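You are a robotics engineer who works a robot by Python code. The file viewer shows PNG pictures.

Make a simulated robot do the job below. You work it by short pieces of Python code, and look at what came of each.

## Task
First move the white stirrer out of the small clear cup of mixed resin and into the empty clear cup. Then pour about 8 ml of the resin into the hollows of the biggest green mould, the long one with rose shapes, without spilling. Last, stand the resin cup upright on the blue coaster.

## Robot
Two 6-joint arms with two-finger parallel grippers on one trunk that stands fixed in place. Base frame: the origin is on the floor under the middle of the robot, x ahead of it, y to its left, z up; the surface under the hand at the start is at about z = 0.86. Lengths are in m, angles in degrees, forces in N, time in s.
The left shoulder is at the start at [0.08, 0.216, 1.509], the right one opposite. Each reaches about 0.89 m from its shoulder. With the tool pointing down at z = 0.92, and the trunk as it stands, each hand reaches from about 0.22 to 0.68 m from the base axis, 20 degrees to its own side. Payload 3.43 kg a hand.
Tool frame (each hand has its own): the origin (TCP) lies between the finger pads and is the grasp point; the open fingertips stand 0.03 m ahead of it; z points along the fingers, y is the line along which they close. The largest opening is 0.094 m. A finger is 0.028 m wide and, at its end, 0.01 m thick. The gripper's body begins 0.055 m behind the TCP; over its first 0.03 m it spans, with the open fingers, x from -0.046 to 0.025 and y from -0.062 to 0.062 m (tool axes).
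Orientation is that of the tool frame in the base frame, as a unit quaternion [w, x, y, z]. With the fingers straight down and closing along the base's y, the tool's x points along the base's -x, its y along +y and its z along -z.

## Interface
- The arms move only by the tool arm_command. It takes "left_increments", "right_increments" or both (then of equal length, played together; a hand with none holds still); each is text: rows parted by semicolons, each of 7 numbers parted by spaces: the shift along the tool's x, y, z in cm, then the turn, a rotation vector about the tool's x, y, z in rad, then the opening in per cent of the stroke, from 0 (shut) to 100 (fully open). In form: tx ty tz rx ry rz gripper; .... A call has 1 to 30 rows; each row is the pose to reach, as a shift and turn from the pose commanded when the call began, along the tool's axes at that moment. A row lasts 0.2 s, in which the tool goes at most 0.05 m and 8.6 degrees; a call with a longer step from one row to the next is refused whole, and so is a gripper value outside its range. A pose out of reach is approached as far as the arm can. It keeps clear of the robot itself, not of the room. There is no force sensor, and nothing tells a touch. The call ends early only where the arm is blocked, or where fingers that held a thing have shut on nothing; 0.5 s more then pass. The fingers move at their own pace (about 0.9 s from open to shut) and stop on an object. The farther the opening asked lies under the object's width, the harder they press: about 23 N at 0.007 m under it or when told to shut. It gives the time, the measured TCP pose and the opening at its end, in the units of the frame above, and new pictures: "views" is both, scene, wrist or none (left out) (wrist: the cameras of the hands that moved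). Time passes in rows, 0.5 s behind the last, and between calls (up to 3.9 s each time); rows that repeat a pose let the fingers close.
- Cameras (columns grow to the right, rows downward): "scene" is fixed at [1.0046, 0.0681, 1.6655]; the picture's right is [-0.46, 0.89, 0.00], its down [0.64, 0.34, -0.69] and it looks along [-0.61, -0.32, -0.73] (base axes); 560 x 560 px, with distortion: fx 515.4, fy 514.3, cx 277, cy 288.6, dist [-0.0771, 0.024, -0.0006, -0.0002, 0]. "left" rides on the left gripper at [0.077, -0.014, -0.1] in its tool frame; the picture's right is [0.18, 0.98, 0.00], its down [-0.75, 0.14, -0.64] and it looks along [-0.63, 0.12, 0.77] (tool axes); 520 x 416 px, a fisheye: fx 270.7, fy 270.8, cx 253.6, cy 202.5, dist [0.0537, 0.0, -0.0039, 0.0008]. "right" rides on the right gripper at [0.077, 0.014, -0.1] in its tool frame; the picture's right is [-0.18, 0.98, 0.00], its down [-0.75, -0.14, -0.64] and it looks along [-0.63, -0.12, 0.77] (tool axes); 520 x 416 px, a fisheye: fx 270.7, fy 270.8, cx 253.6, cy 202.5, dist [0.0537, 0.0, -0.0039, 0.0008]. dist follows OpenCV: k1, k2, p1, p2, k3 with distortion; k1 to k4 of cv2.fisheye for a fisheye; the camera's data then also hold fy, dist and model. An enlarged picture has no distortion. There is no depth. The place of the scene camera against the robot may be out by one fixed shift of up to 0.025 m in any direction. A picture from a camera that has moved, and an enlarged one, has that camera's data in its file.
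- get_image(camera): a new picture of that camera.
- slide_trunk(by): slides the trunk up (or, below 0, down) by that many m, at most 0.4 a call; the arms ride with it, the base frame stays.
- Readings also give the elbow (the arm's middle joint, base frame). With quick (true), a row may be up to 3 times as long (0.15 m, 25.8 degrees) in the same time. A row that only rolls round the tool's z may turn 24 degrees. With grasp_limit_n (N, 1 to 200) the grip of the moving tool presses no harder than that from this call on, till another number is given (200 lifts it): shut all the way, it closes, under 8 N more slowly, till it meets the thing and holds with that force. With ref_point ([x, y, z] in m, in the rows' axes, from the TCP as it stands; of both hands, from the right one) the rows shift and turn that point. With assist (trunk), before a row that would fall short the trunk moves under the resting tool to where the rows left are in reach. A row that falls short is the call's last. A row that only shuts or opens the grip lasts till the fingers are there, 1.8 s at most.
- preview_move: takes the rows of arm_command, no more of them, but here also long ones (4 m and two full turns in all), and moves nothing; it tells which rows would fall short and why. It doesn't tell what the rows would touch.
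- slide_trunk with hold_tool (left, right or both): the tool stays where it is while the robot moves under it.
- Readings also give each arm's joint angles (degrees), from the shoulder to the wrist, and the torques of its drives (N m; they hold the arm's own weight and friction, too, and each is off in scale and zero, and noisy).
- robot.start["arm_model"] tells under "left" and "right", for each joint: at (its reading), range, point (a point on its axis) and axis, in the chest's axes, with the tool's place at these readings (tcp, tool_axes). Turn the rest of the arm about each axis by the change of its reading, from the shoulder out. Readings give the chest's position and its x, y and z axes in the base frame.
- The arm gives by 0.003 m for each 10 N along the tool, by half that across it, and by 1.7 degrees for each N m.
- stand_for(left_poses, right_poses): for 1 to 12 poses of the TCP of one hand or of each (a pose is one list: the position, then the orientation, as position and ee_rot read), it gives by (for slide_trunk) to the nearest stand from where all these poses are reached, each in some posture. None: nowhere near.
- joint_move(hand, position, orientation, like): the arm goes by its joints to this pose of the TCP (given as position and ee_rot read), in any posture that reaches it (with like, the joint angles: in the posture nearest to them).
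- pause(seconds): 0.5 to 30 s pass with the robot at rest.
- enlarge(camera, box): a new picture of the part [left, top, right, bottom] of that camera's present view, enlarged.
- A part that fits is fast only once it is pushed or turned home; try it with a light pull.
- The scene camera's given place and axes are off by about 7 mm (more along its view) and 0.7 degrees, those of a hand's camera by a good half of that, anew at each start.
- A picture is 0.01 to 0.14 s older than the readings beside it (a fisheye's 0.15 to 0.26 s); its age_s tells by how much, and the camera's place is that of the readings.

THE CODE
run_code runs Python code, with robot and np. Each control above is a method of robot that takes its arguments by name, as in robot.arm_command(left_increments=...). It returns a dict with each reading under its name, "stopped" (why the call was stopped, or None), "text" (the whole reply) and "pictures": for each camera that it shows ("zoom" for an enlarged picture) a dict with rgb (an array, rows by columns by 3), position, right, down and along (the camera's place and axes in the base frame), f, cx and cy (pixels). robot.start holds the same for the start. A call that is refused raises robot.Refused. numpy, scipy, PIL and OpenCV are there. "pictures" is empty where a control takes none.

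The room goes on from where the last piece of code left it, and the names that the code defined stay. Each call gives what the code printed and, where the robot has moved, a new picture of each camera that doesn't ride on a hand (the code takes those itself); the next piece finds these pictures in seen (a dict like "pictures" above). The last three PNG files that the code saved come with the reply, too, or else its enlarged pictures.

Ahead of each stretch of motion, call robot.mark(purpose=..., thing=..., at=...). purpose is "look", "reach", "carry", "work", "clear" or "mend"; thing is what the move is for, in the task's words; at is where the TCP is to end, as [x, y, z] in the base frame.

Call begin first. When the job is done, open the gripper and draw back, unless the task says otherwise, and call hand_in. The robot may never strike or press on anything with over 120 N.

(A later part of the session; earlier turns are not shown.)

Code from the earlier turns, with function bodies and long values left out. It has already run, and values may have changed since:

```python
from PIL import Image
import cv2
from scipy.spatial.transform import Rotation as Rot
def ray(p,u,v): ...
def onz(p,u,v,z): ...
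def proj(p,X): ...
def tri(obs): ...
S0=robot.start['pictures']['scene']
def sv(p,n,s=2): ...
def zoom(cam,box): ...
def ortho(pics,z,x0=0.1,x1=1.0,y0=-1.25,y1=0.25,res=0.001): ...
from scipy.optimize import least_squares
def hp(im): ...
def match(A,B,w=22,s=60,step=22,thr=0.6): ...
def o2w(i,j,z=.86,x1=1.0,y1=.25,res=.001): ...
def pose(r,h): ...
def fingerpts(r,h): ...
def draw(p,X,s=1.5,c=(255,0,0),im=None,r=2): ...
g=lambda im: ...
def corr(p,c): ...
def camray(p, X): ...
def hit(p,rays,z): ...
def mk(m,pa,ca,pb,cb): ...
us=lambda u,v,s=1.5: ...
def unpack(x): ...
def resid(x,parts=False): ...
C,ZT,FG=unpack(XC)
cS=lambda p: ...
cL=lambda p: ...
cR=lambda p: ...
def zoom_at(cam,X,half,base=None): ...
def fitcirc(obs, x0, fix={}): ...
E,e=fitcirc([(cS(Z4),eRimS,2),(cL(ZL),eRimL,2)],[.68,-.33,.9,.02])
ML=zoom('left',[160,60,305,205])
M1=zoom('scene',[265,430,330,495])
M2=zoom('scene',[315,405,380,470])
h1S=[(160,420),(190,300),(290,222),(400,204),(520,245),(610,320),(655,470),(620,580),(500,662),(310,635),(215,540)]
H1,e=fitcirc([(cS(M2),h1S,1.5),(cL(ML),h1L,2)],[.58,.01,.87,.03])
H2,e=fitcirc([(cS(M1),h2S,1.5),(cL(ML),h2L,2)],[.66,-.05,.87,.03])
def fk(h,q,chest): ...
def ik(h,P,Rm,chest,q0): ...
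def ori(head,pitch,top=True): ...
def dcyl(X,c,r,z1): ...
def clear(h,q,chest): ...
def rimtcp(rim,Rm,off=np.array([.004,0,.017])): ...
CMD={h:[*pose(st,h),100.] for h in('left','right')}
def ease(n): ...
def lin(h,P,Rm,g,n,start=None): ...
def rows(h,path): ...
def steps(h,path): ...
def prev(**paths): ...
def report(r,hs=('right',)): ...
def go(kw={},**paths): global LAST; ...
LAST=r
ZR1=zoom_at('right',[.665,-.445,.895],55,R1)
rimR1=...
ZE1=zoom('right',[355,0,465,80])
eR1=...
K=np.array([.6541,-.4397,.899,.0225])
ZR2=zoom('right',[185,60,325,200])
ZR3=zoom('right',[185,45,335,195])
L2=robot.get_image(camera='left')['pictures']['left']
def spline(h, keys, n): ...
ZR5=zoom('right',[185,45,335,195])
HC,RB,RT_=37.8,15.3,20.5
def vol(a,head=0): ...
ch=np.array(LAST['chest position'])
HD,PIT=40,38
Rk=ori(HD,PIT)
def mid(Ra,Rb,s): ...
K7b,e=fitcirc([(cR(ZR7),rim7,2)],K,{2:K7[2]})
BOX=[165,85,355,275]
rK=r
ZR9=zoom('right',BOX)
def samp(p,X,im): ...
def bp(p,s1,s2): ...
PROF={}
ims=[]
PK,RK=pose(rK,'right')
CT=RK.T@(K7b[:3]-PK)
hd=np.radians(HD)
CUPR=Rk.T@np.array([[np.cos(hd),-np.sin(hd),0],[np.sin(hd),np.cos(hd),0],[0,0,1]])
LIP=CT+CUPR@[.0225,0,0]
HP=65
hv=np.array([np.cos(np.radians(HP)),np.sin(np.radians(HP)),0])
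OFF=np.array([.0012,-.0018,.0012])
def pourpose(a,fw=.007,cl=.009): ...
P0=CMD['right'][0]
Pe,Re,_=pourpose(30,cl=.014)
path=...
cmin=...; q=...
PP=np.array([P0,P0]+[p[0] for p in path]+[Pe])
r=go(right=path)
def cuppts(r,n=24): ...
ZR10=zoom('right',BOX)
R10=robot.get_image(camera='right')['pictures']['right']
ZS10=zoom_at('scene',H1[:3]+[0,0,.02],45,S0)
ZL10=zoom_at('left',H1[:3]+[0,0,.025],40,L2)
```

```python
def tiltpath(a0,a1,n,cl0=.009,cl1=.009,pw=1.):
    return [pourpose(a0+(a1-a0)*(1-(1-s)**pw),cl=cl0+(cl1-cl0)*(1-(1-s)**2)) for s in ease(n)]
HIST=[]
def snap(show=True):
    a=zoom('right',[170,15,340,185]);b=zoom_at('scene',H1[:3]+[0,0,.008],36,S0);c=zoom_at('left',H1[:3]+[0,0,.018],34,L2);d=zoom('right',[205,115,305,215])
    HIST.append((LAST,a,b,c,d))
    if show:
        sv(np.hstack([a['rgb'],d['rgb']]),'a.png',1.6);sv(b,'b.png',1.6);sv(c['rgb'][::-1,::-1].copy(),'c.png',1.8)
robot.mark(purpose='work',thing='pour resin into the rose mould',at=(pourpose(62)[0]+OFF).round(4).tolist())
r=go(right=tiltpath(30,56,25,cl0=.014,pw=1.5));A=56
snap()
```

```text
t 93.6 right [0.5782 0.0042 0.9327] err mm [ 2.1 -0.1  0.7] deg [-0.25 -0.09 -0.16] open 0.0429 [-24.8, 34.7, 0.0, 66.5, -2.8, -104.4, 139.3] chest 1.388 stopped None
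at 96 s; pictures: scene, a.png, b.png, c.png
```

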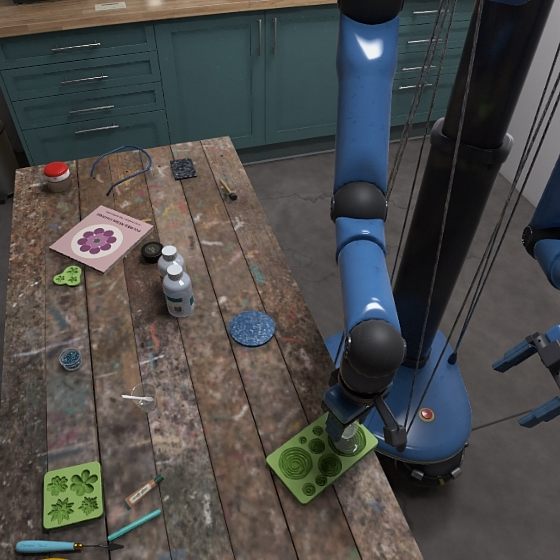

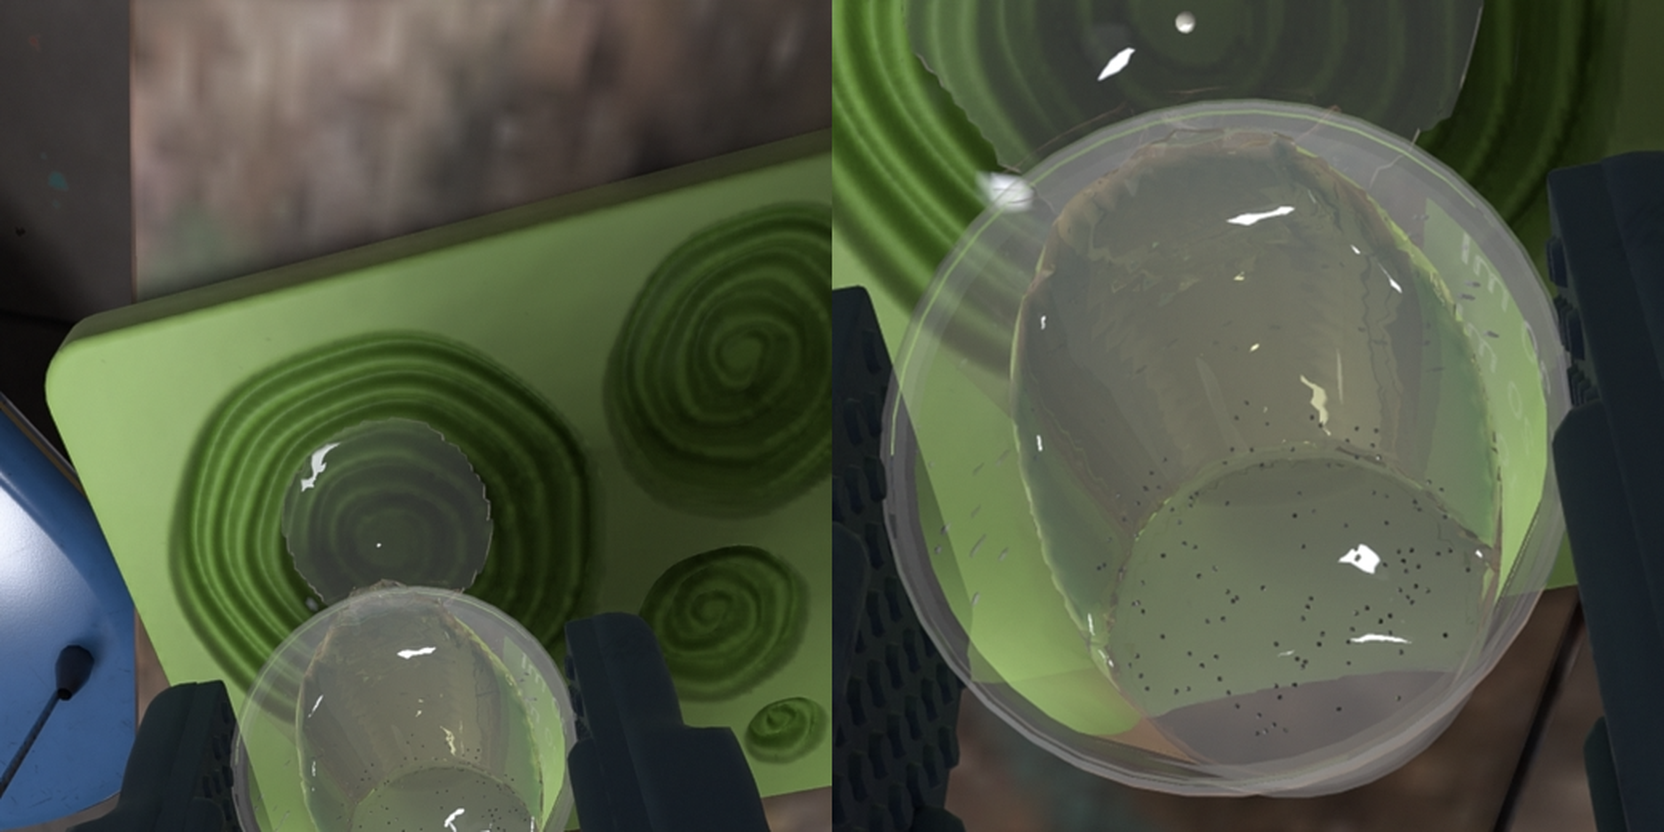

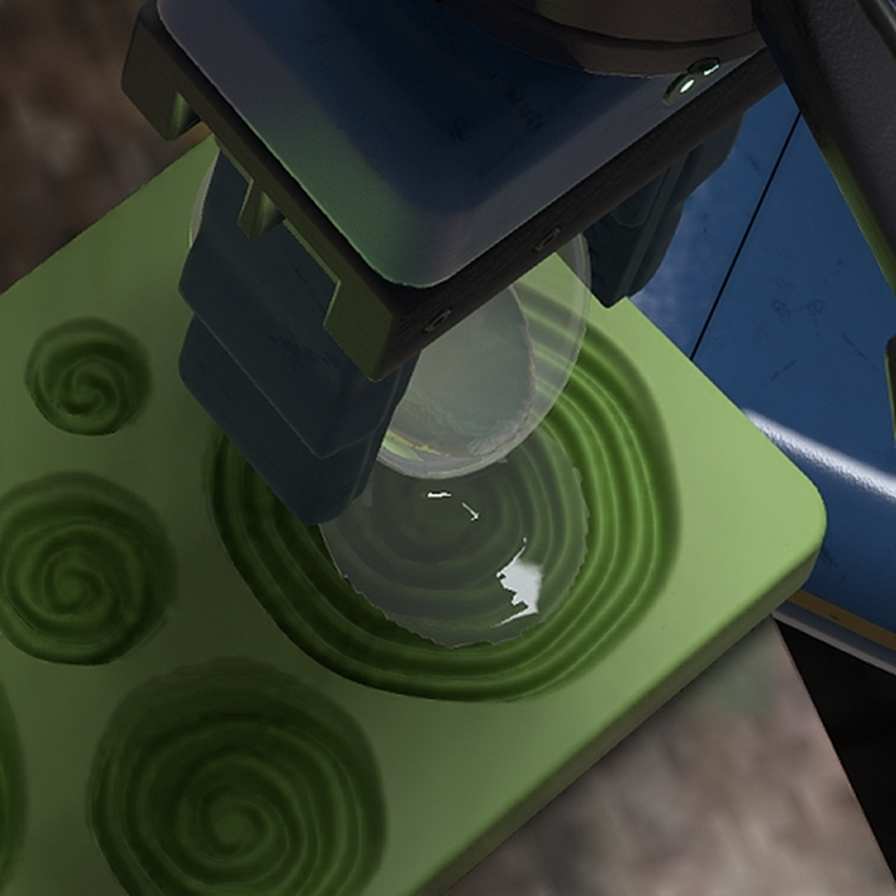

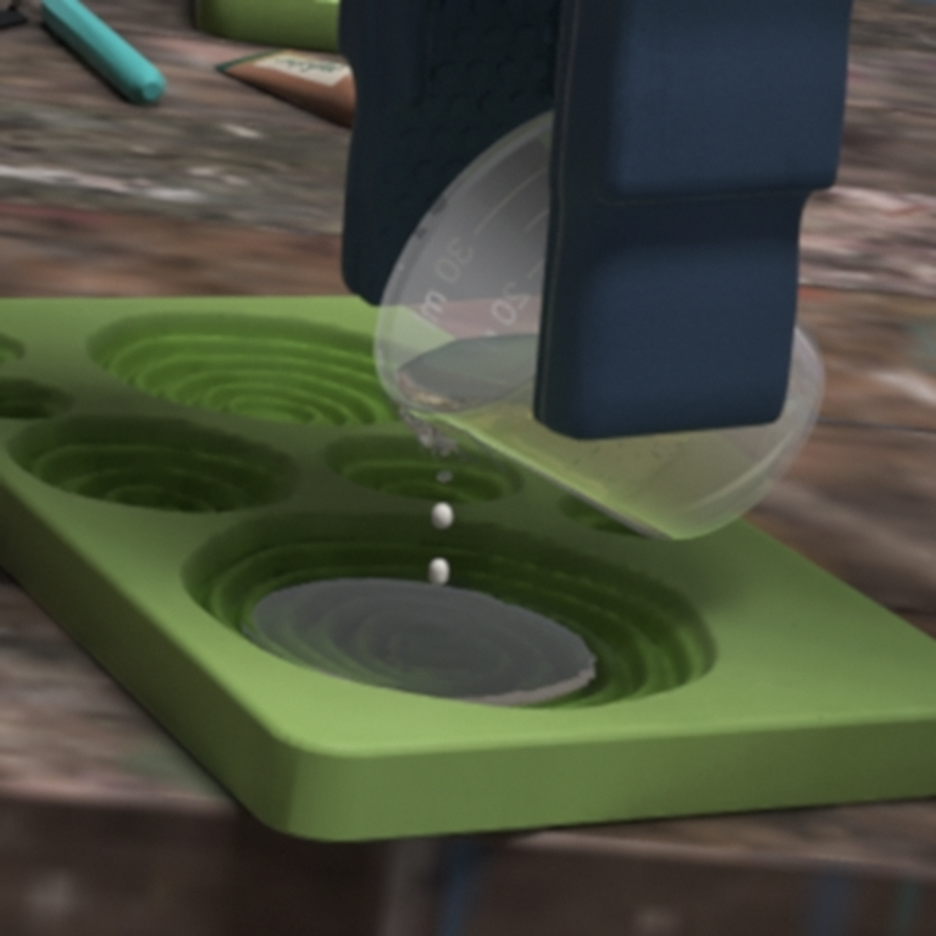

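```python
_,a_,b_,c_,d_=HIST[-1]
# fixed camera-to-tool mount, from the given camera pose and the reading
def camR(p): return np.array([p['right'],p['down'],p['along']]).T
P,Rm=pose(LAST,'right');q_=cR(d_);MT=Rm.T@(q_['position']-P);MR=Rm.T@camR(q_);print(MT)
def toolray(p,u,v):
    d=MR@np.array([(u-p['cx'])/p['f'],(v-p['cy'])/p['f'],1]);return MT,d/np.linalg.norm(d)
rimd=[(u-832,v) for u,v in[(881,450),(905,330),(975,215),(1080,132),(1230,99),(1360,125),(1480,205),(1550,315),(1545,560),(1470,680),(1350,770),(1215,797),(1080,775),(970,700),(900,580)]]
def cupframe(x): return CT+x[:3],CUPR@Rot.from_rotvec([0,x[3],0]).as_matrix()
def fr(x):
    c,Rq=cupframe(x);o=[]
    for u_,v_ in rimd:
        O,d=toolray(d_,*us(u_,v_,1.6));O=Rq.T@(O-c);d=Rq.T@d;X=O-d*O[2]/d[2]
        o.append((np.hypot(X[0],X[1]/x[4])-.0225)/.0002)
    return np.r_[o,x[:3]/.002,x[3]/.01]
s=least_squares(fr,[0,0,0,0,1],x_scale=.01);XU=s.x;print(XU,abs(s.fun).max())
def level(p,pts,sc,tilt):
    c,Rq=cupframe(XU);hs=[];a=np.radians(tilt)
    for u_,v_ in pts:
        O,d=toolray(p,*us(u_,v_,sc));O=Rq.T@(O-c)*1000;d=Rq.T@d
        t=np.linspace(-O[2]/d[2],(-HC-O[2])/d[2],600);X=O+t[:,None]*d
        sq=1+(XU[4]-1)*(1+X[:,2]/HC)
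        out=np.hypot(X[:,0],X[:,1]/sq)>RT_+(RT_-RB)*X[:,2]/HC
        Y=X[np.argmax(out) if out.any() else -1];hs.append(Y[2]*np.cos(a)-(Y[0]-RT_)*np.sin(a))
    hs=np.array(hs);return hs.round(1),round(vol(tilt,np.median(hs)),2)
print('0',level(ZR9,[(350,530),(365,465),(405,417),(455,386),(505,378),(560,388),(610,420),(645,470),(365,590),(400,645)],2,0))
print('30',level(ZR10,[(277,415),(287,350),(315,302),(350,274),(385,267),(430,275),(470,302),(505,350),(522,400),(290,470),(320,512)],1.6,30))
print('56',level(d_,[(u-832,v) for u,v in[(1100,660),(1055,580),(1025,490),(1010,380),(1020,310),(1045,245),(1075,195),(1400,220),(1450,295),(1480,380),(1500,480),(1503,550)]],1.6,56))
fl=lambda pts,n=936:[(n-1-u,n-1-v) for u,v in pts]
pool,e=fitcirc([(cS(b_),[(322,530),(345,578),(400,625),(460,648),(520,635),(570,592),(588,530),(575,470)],1.6),(cR(a_),[(283,520),(300,462),(345,430),(400,419),(450,440),(482,480),(492,530),(470,585),(305,580)],1.6),(cL(c_),fl([(243,622),(280,590),(380,577),(480,592),(560,628),(597,668),(560,698),(490,705)]),1.8)],[.58,.01,.866,.018]);print(pool,e,pool[2]-H1[2])
rs,zb=PROF['H1'];zb[0]=zb[1]
def poolvol(z): return np.sum(2*np.pi*rs*.001*np.clip(z-zb,0,1))*1e6
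print([(d,round(poolvol(H1[2]-d/1000),1)) for d in(6,5.5,5,4.5,4,3.5,3,2.5,2,1.5)])
```

```text
[ 0.0758  0.0145 -0.0955]
[0.0008 0.0001 0.0001 0.0008 0.9497] 1.0983960164020166
0 (array([-21.1, -20.4, -20.7, -20.1, -20.1, -19.9, -19.6, -17.9, -23.4, -22.3]), np.float64(15.0))
30 (array([-8.6, -9.2, -9. , -8.4, -8.5, -8.5, -8.7, -8.2, -4.4, -7.4, -6.9]), np.float64(14.07))
56 (array([0. , 0.7, 1.1, 1.5, 1. , 0.5, 0.3, 2.1, 3. , 3.1, 4.1, 7. ]), np.float64(10.79))
[0.5817 0.0119 0.8667 0.0188] 0.0040778476402263415 -0.004909707098093352
[(6, np.float64(0.8)), (5.5, np.float64(1.3)), (5, np.float64(2.1)), (4.5, np.float64(2.9)), (4, np.float64(3.9)), (3.5, np.float64(5.0)), (3, np.float64(6.3)), (2.5, np.float64(7.7)), (2, np.float64(9.2)), (1.5, np.float64(10.6))]
at 96 s; pictures: none, as the robot has not moved
```

```python
def oncone(p,u,v,cxy,r0=.0162,r1=.0211,near=False):
    O,d=ray(p,u,v);z=np.linspace(.8981,ZT,800);X=O+((z-O[2])/d[2])[:,None]*d
    out=np.linalg.norm(X[:,:2]-cxy,axis=1)>r0+(r1-r0)*(z-ZT)/(.8981-ZT)
    return round((z[np.argmax(~out if near else out)]-ZT)*1000,1)
cE,_=fitcirc([(cR(ZE1),eR1,2)],E,{2:.8981})
print('marks E1',[oncone(cR(ZE1),*us(u,v,2),cE[:2]) for u,v in[(413,516),(437,531),(461,545),(486,561),(511,576),(538,593)]],'floor',[oncone(cR(ZE1),*us(u,v,2),cE[:2],.0155,.0204) for u,v in[(378,480),(440,380)]])
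c5,_=fitcirc([(cR(ZR5),[(119,370),(160,225),(255,143),(395,111),(530,142),(635,232),(681,380),(650,512),(545,617),(390,652),(255,615),(155,515)],2)],E,{2:.8981})
print('marks R5',[oncone(cR(ZR5),*us(u,v,2),c5[:2]) for u,v in[(544,372),(551,400),(559,430),(567,461),(575,493),(584,524)]])
c1,_=fitcirc([(cR(ZR1),rimR1,2)],K,{2:.8981})
print('marks R1 15..30',[oncone(cR(ZR1),*us(u,v,2),c1[:2]) for u,v in[(380,530),(436,585),(385,603),(432,655)]],'liq',[oncone(cR(ZR1),*us(u,v,2),c1[:2],.0155,.0204) for u,v in[(340,490),(430,542),(600,520)]])
crop=lambda p,b,s:cv2.resize(p['rgb'][b[1]:b[3],b[0]:b[2]],None,fx=s,fy=s,interpolation=cv2.INTER_CUBIC)
sv(np.hstack([crop(ZR2,(80,130,280,330),4),crop(ZR3,(70,180,270,380),4)]),'a.png',1)
```

```text
marks E1 [np.float64(9.1), np.float64(14.0), np.float64(18.7), np.float64(23.6), np.float64(28.1), np.float64(32.9)] floor [np.float64(0.6), np.float64(0.5)]
marks R5 [np.float64(9.8), np.float64(14.4), np.float64(19.2), np.float64(23.9), np.float64(28.7), np.float64(33.2)]
marks R1 15..30 [np.float64(18.7), np.float64(23.6), np.float64(28.2), np.float64(33.1)] liq [np.float64(18.3), np.float64(18.9), np.float64(19.8)]
at 96 s; pictures: a.png
```

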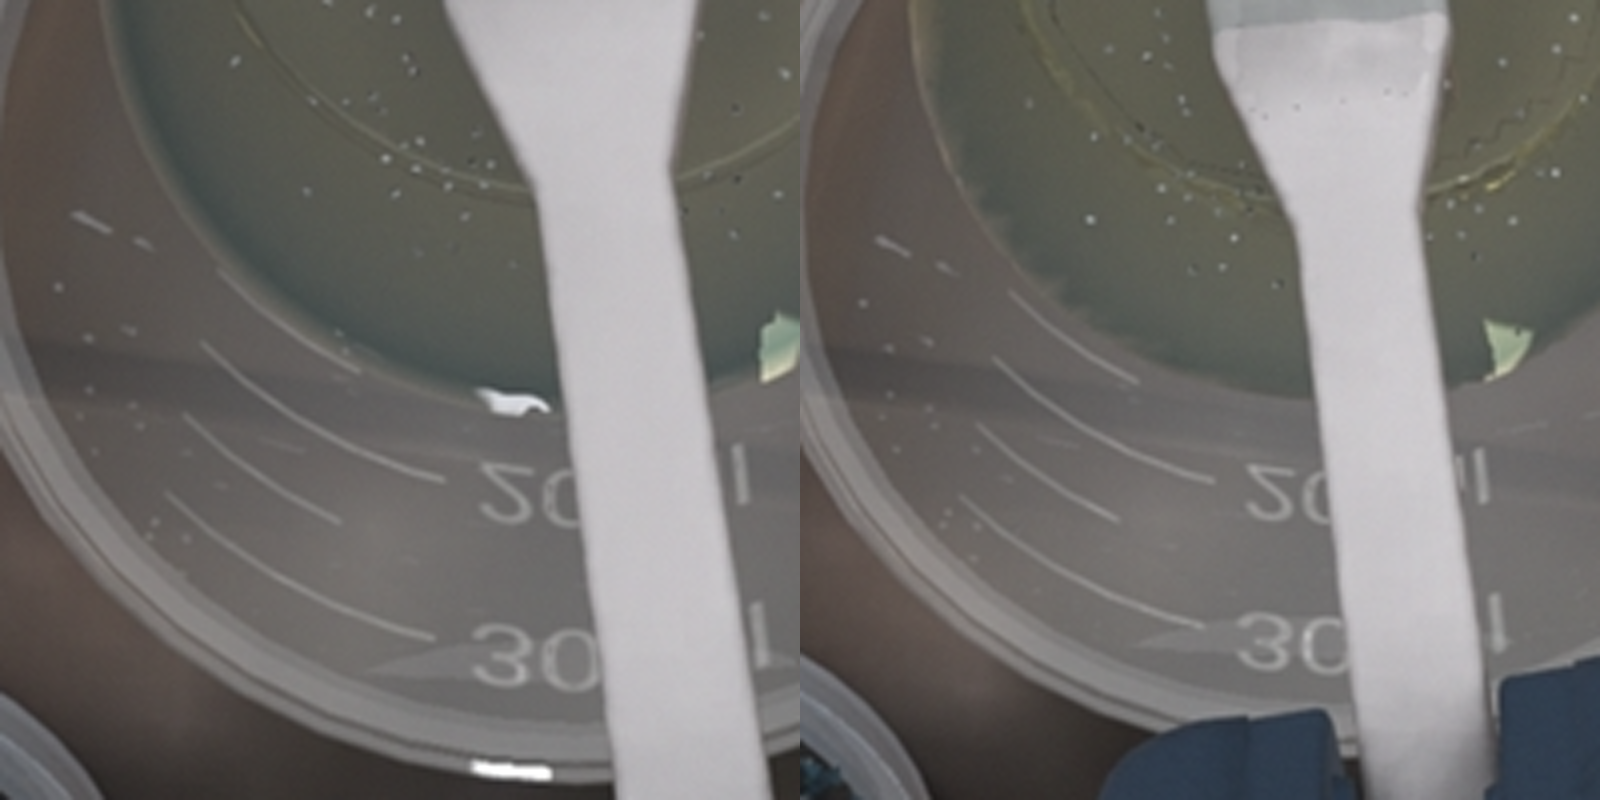

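```python
r=go(right=tiltpath(56,63,15));A=63
snap()
```

```text
t 99.1 right [0.5808 0.0072 0.9308] err mm [ 2.8 -1.2  1.6] deg [-0.04 -0.28 -0.08] open 0.0429 [-26.6, 39.2, 0.0, 57.6, -7.2, -105.2, 140.3] chest 1.388 stopped None
at 101 s; pictures: scene, a.png, b.png, c.png
```

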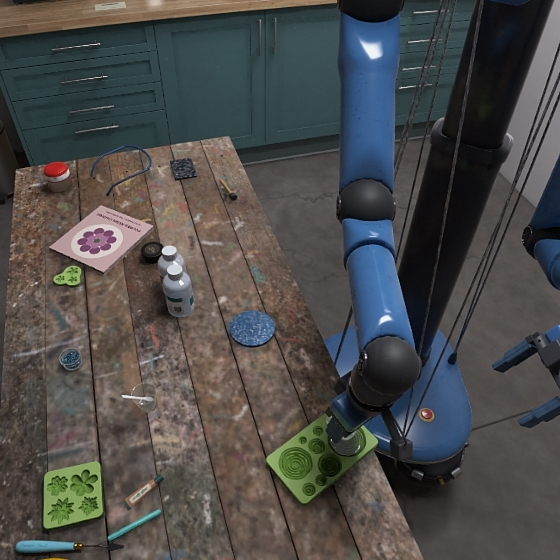

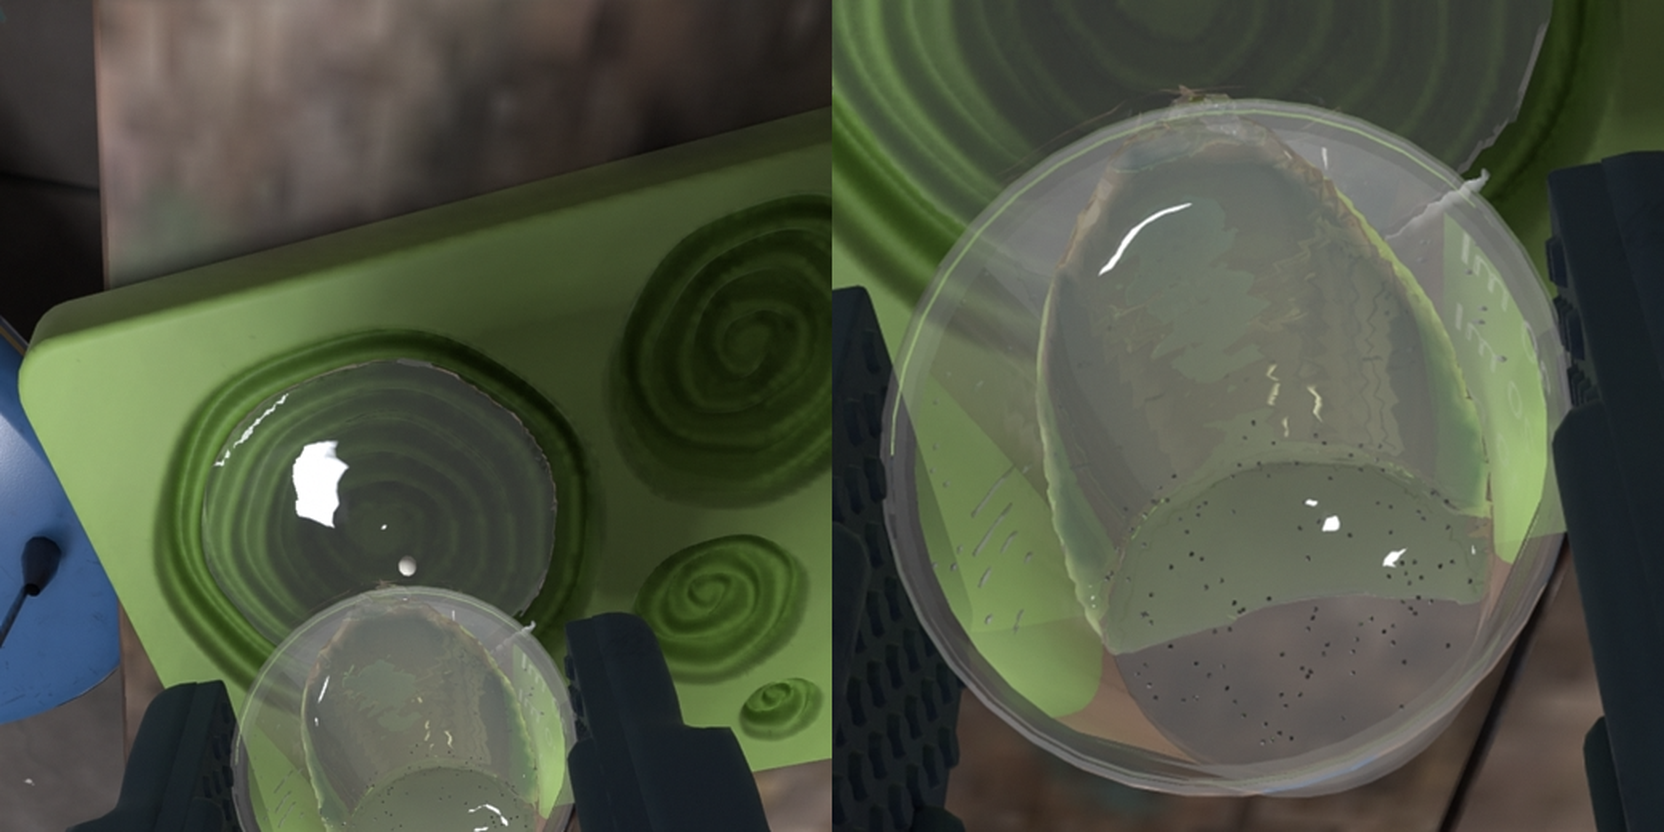

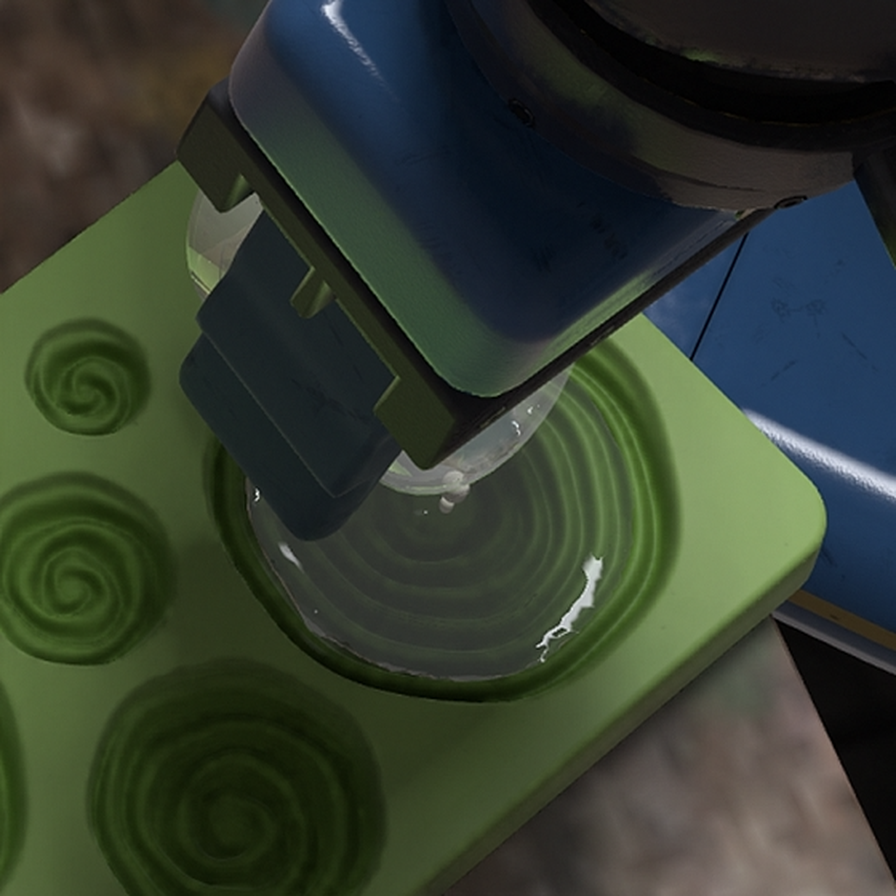

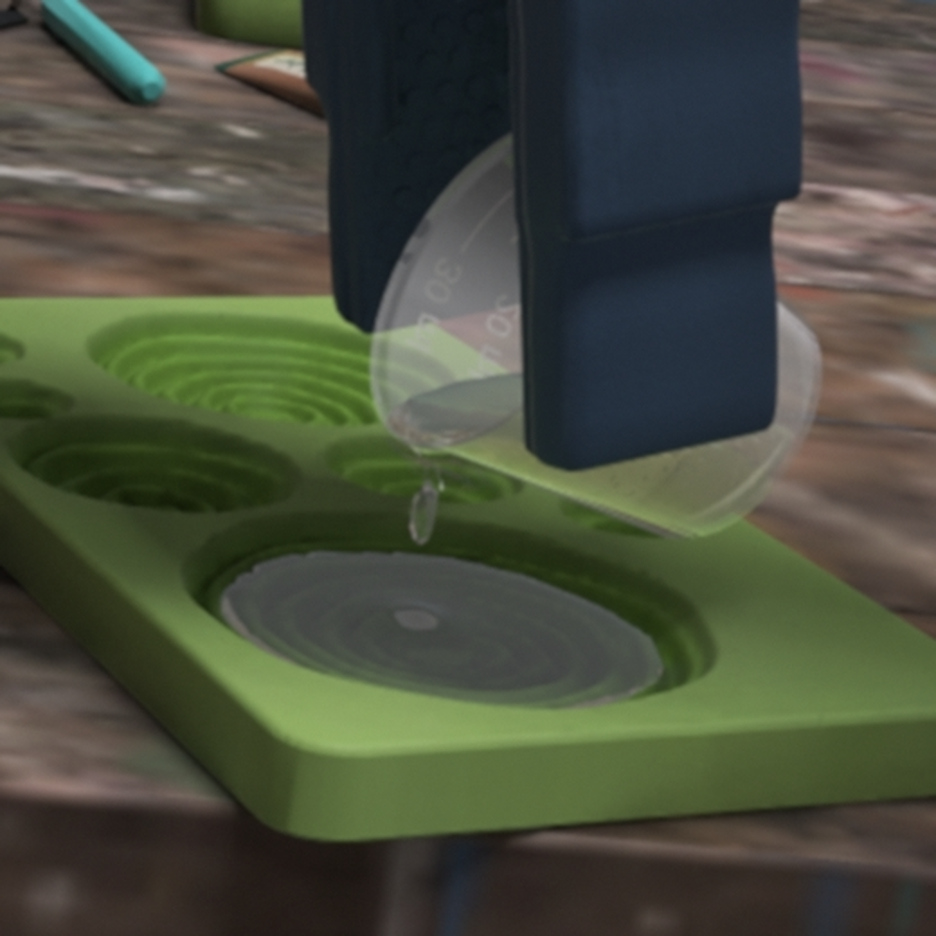

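```python
_,a_,b_,c_,d_=HIST[-1]
sh=lambda pts:[(u-832,v) for u,v in pts]
print('sides',level(d_,sh([(1075,590),(1048,490),(1036,380),(1055,270),(1100,180),(1325,180),(1395,255),(1450,335),(1485,420),(1487,500)]),1.6,63))
print('floor',level(d_,sh([(1130,650),(1200,630),(1280,605),(1350,595),(1430,600)]),1.6,63))
print('floor 56',level(HIST[0][4],sh([(1180,700),(1260,683),(1340,672),(1420,668)]),1.6,56))
pS=[(248,490),(262,555),(305,625),(380,665),(470,680),(545,660),(600,605),(630,535),(628,470),(600,410)]
pR=[(202,510),(218,460),(285,395),(380,360),(450,373),(520,420),(552,480),(555,540),(535,600),(215,570),(260,630)]
pL=fl([(218,603),(250,567),(330,550),(420,554),(520,576),(620,620),(663,670),(630,698)])
for obs in([(cS(b_),pS,1.6),(cR(a_),pR,1.6),(cL(c_),pL,1.8)],[(cS(b_),pS,1.6),(cL(c_),pL,1.8)]):
    pool,e=fitcirc(obs,[.58,.01,.866,.025]);print(pool,e,poolvol(pool[2]))
print('hollow rim by same cams',fitcirc([(cS(M2),h1S,1.5),(cL(c_),fl([(183,575),(215,535),(290,513),(400,510),(540,538),(660,590),(718,655),(680,695),(560,709),(380,690),(240,640)]),1.8)],H1))
```

```text
sides (array([2.4, 1.4, 1. , 0.3, 0.1, 0.4, 0.9, 2.7, 5. , 3. ]), np.float64(6.91))
floor (array([3.5, 2.8, 1.8, 1.9, 3. ]), np.float64(8.91))
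floor 56 (array([1.9, 1.5, 1.5, 2. ]), np.float64(11.41))
[0.5815 0.0098 0.8675 0.0264] 0.0015089679278373139 3.7803086329104274
[0.5815 0.0099 0.8674 0.027 ] 0.0009586912725765284 3.4390303349414304
hollow rim by same cams (array([0.5804, 0.0099, 0.8712, 0.0328]), np.float64(0.0014711205297400845))
at 101 s; pictures: none, as the robot has not moved
```

```python
print('bubble',tri([(cS(b_),*us(426,511.5,1.6)),(cR(a_),*us(384,526,1.6))]))
print('ref rose3 centre',tri([(cS(b_),*us(232,838,1.6)),(cR(a_),*us(742,346,1.6))]),tri([(cS(M2),*us(192,788,1.5)),(cL(ML),*us(602,709,2))]))
print('ref rose4 centre',tri([(cS(b_),*us(76,591,1.6)),(cR(a_),*us(710,590,1.6))]),tri([(cS(M2),*us(20,548,1.5)),(cL(ML),*us(457,601,2))]))
print('rim',fitcirc([(cS(M2),h1S,1.5),(cR(a_),[(154,545),(185,430),(260,362),(380,327),(480,350),(570,420),(604,500),(595,580),(185,630),(245,685)],1.6)],H1))
sv(np.hstack([crop(a_,(190,280,290,380),8),crop(b_,(220,270,320,370),8)]),'a.png',1)
o1=ortho([cS(M2)],.867,.54,.62,-.03,.05,.0001);o2=ortho([cS(b_)],.867,.54,.62,-.03,.05,.0001)
sv(g(np.hstack([o1,o2])),'b.png',1)
```

```text
bubble (array([0.5812, 0.0088, 0.8613]), [np.float64(0.0005397623231525346), np.float64(0.0005397623231526742)])
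ref rose3 centre (array([0.636 , 0.0029, 0.8614]), [np.float64(0.0016381125420083045), np.float64(0.0016381125420081705)]) (array([0.6365, 0.0036, 0.8647]), [np.float64(3.5544528904286114e-06), np.float64(3.554452890405896e-06)])
ref rose4 centre (array([ 0.6168, -0.0288,  0.8653]), [np.float64(0.00046640344628480864), np.float64(0.00046640344628470483)]) (array([ 0.6173, -0.0296,  0.8648]), [np.float64(1.823080322775404e-05), np.float64(1.8230803227770283e-05)])
rim (array([0.5806, 0.0097, 0.8712, 0.0324]), np.float64(0.0012383798335958256))
at 101 s; pictures: a.png, b.png
```

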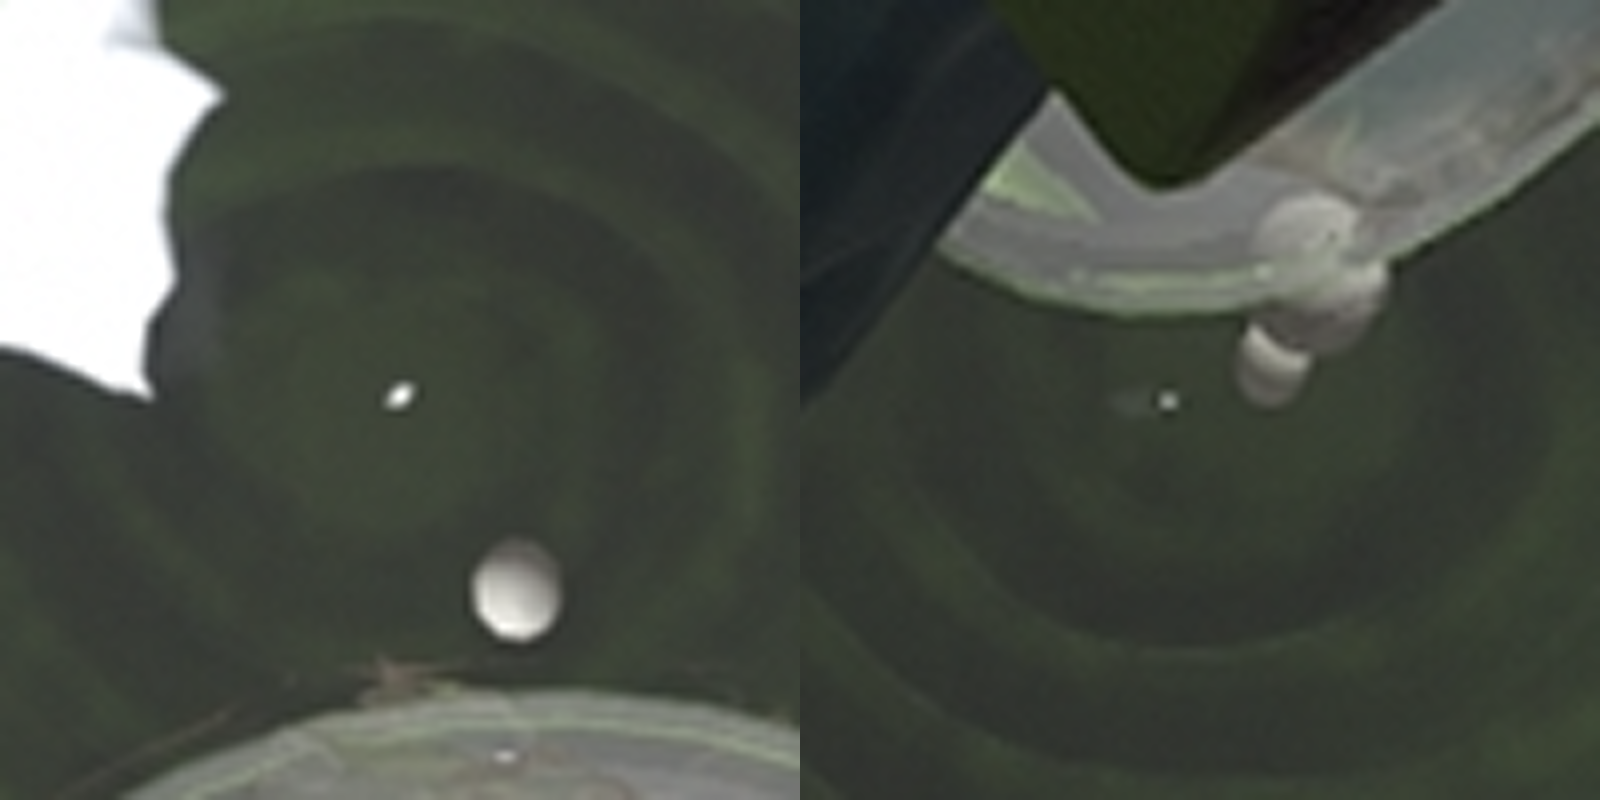

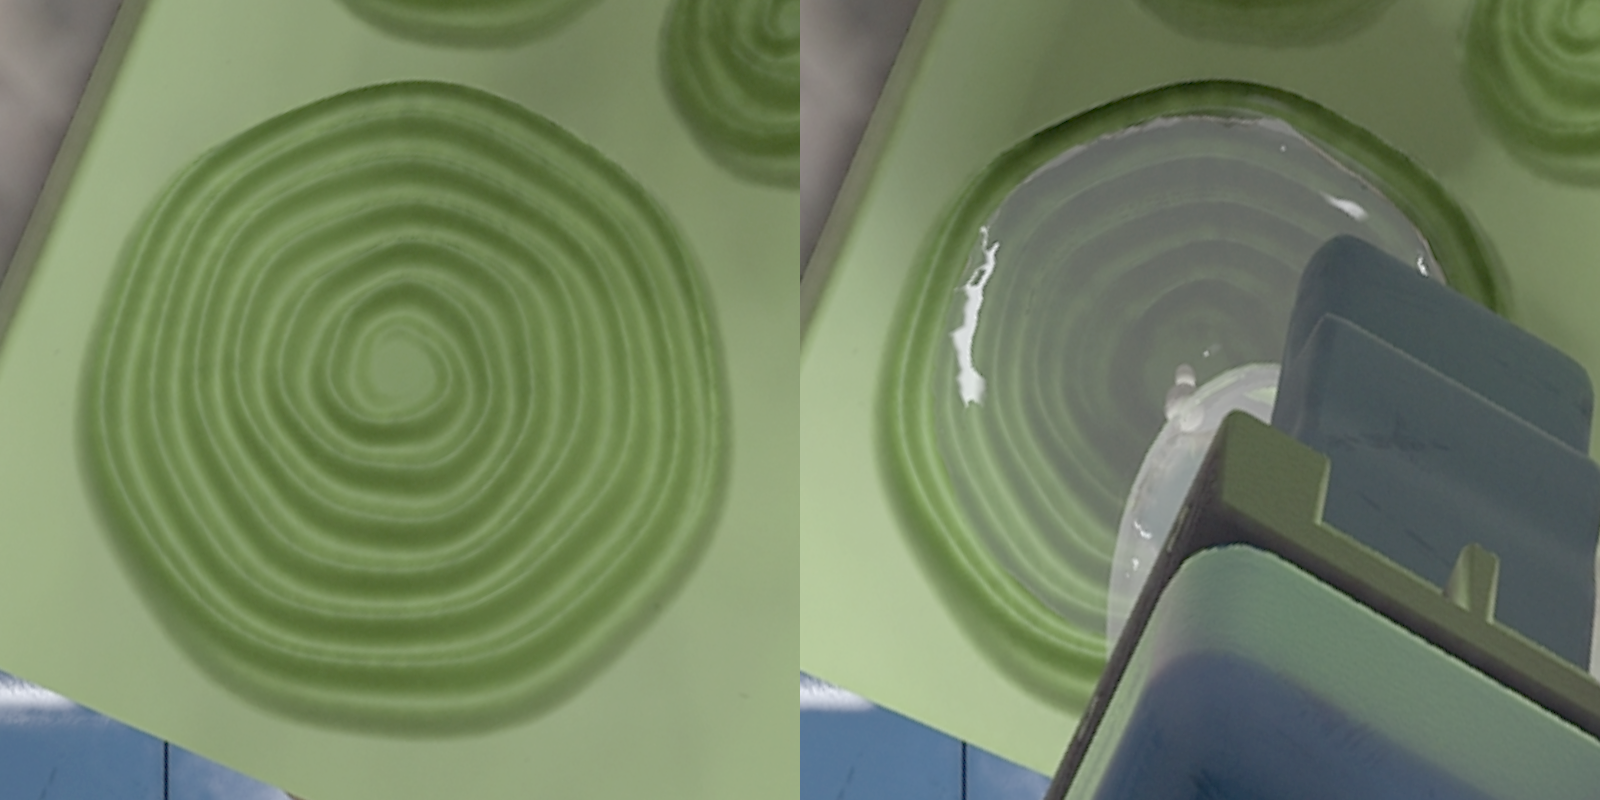

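```python
snap()
```

```text
at 101 s; pictures: a.png, b.png, c.png
```

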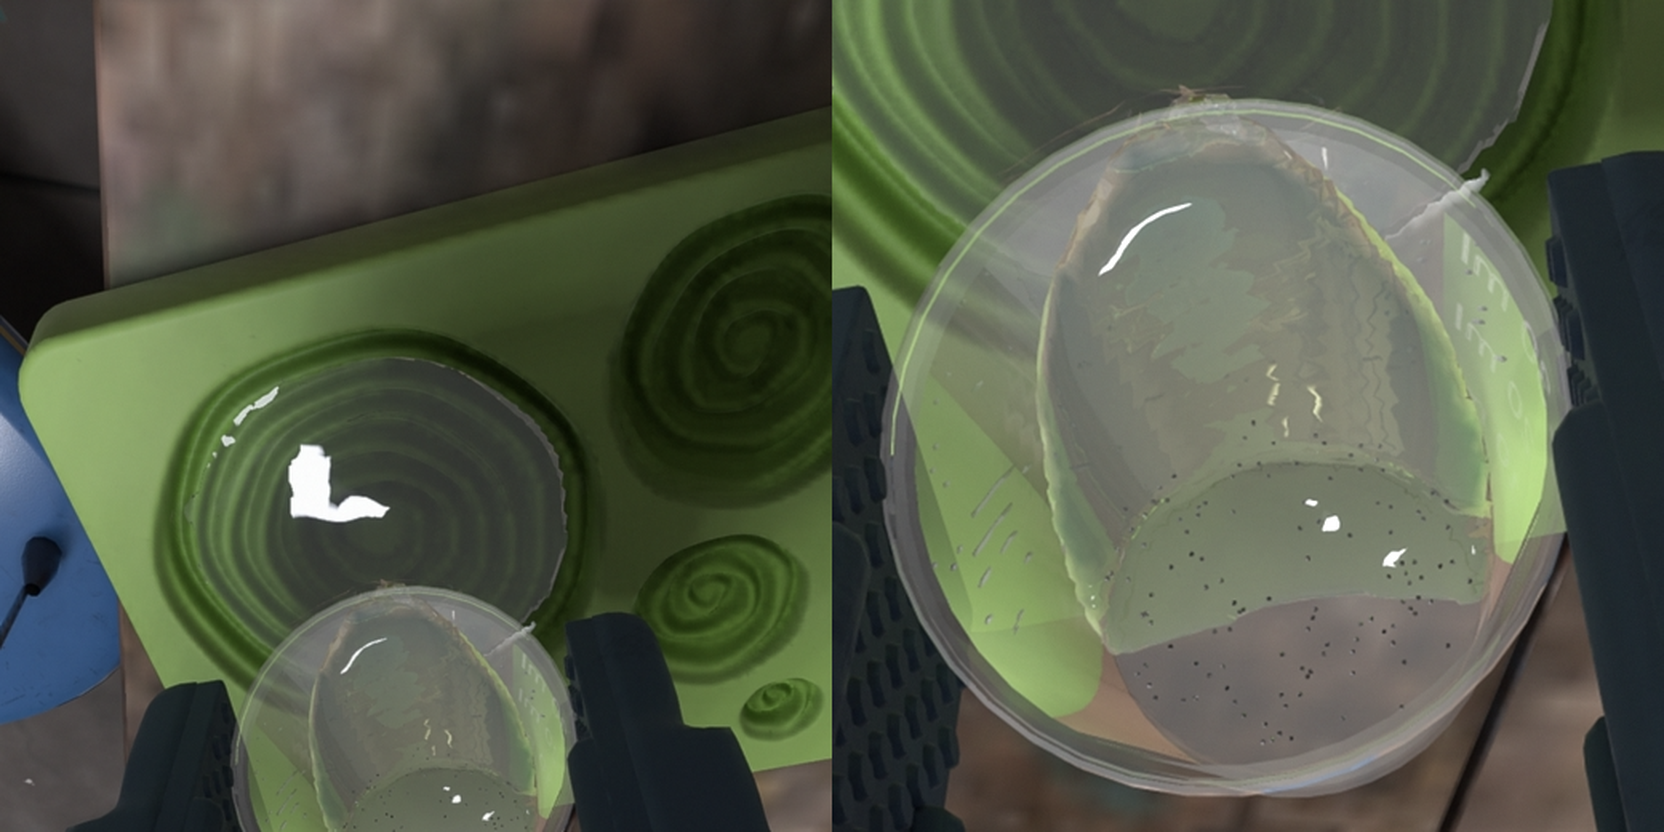

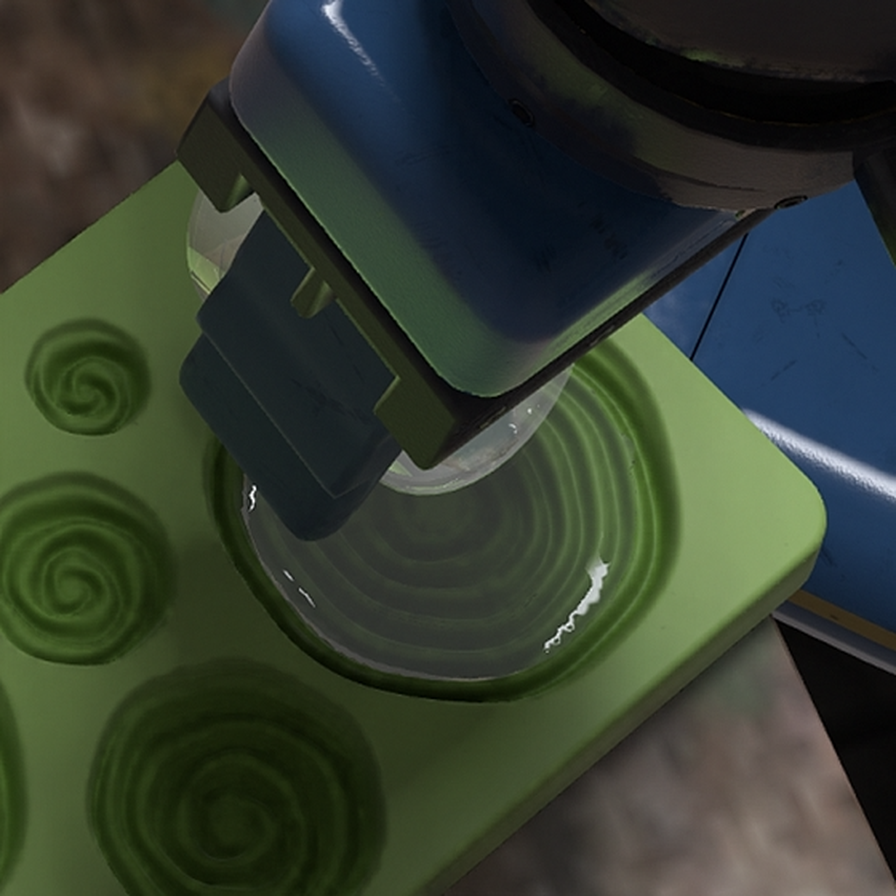

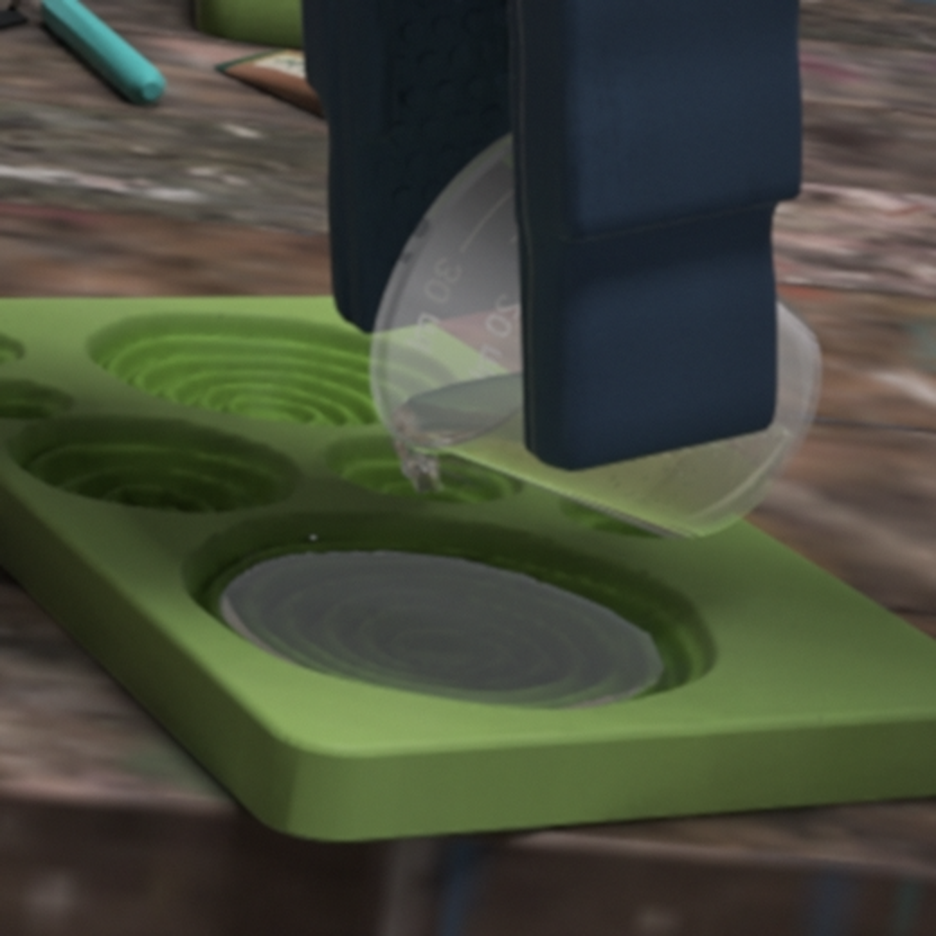

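```python
_,a_,b_,c_,d_=HIST[-1]
pS=[(242,490),(258,555),(303,625),(380,666),(470,680),(550,664),(604,610),(637,535),(637,470),(605,405)]
pR=[(191,505),(210,455),(275,388),(370,357),(450,368),(525,417),(560,478),(566,540),(542,600),(208,575),(255,630)]
pool,e=fitcirc([(cS(b_),pS,1.6),(cR(a_),pR,1.6),(cL(c_),pL,1.8)],[.58,.01,.866,.025]);print(pool,e,poolvol(pool[2]))
r=go(right=tiltpath(63,65,7));A=65
snap()
```

```text
[0.5813 0.01   0.8675 0.0271] 0.0014906177800382107 3.589513337701475
t 102.6 right [0.5816 0.0089 0.9304] err mm [ 3.1 -0.7  2.2] deg [ 0.06 -0.16 -0.07] open 0.0429 [-27.1, 40.7, 0.0, 54.4, -8.2, -105.1, 140.8] chest 1.388 stopped None
at 103 s; pictures: scene, a.png, b.png, c.png
```

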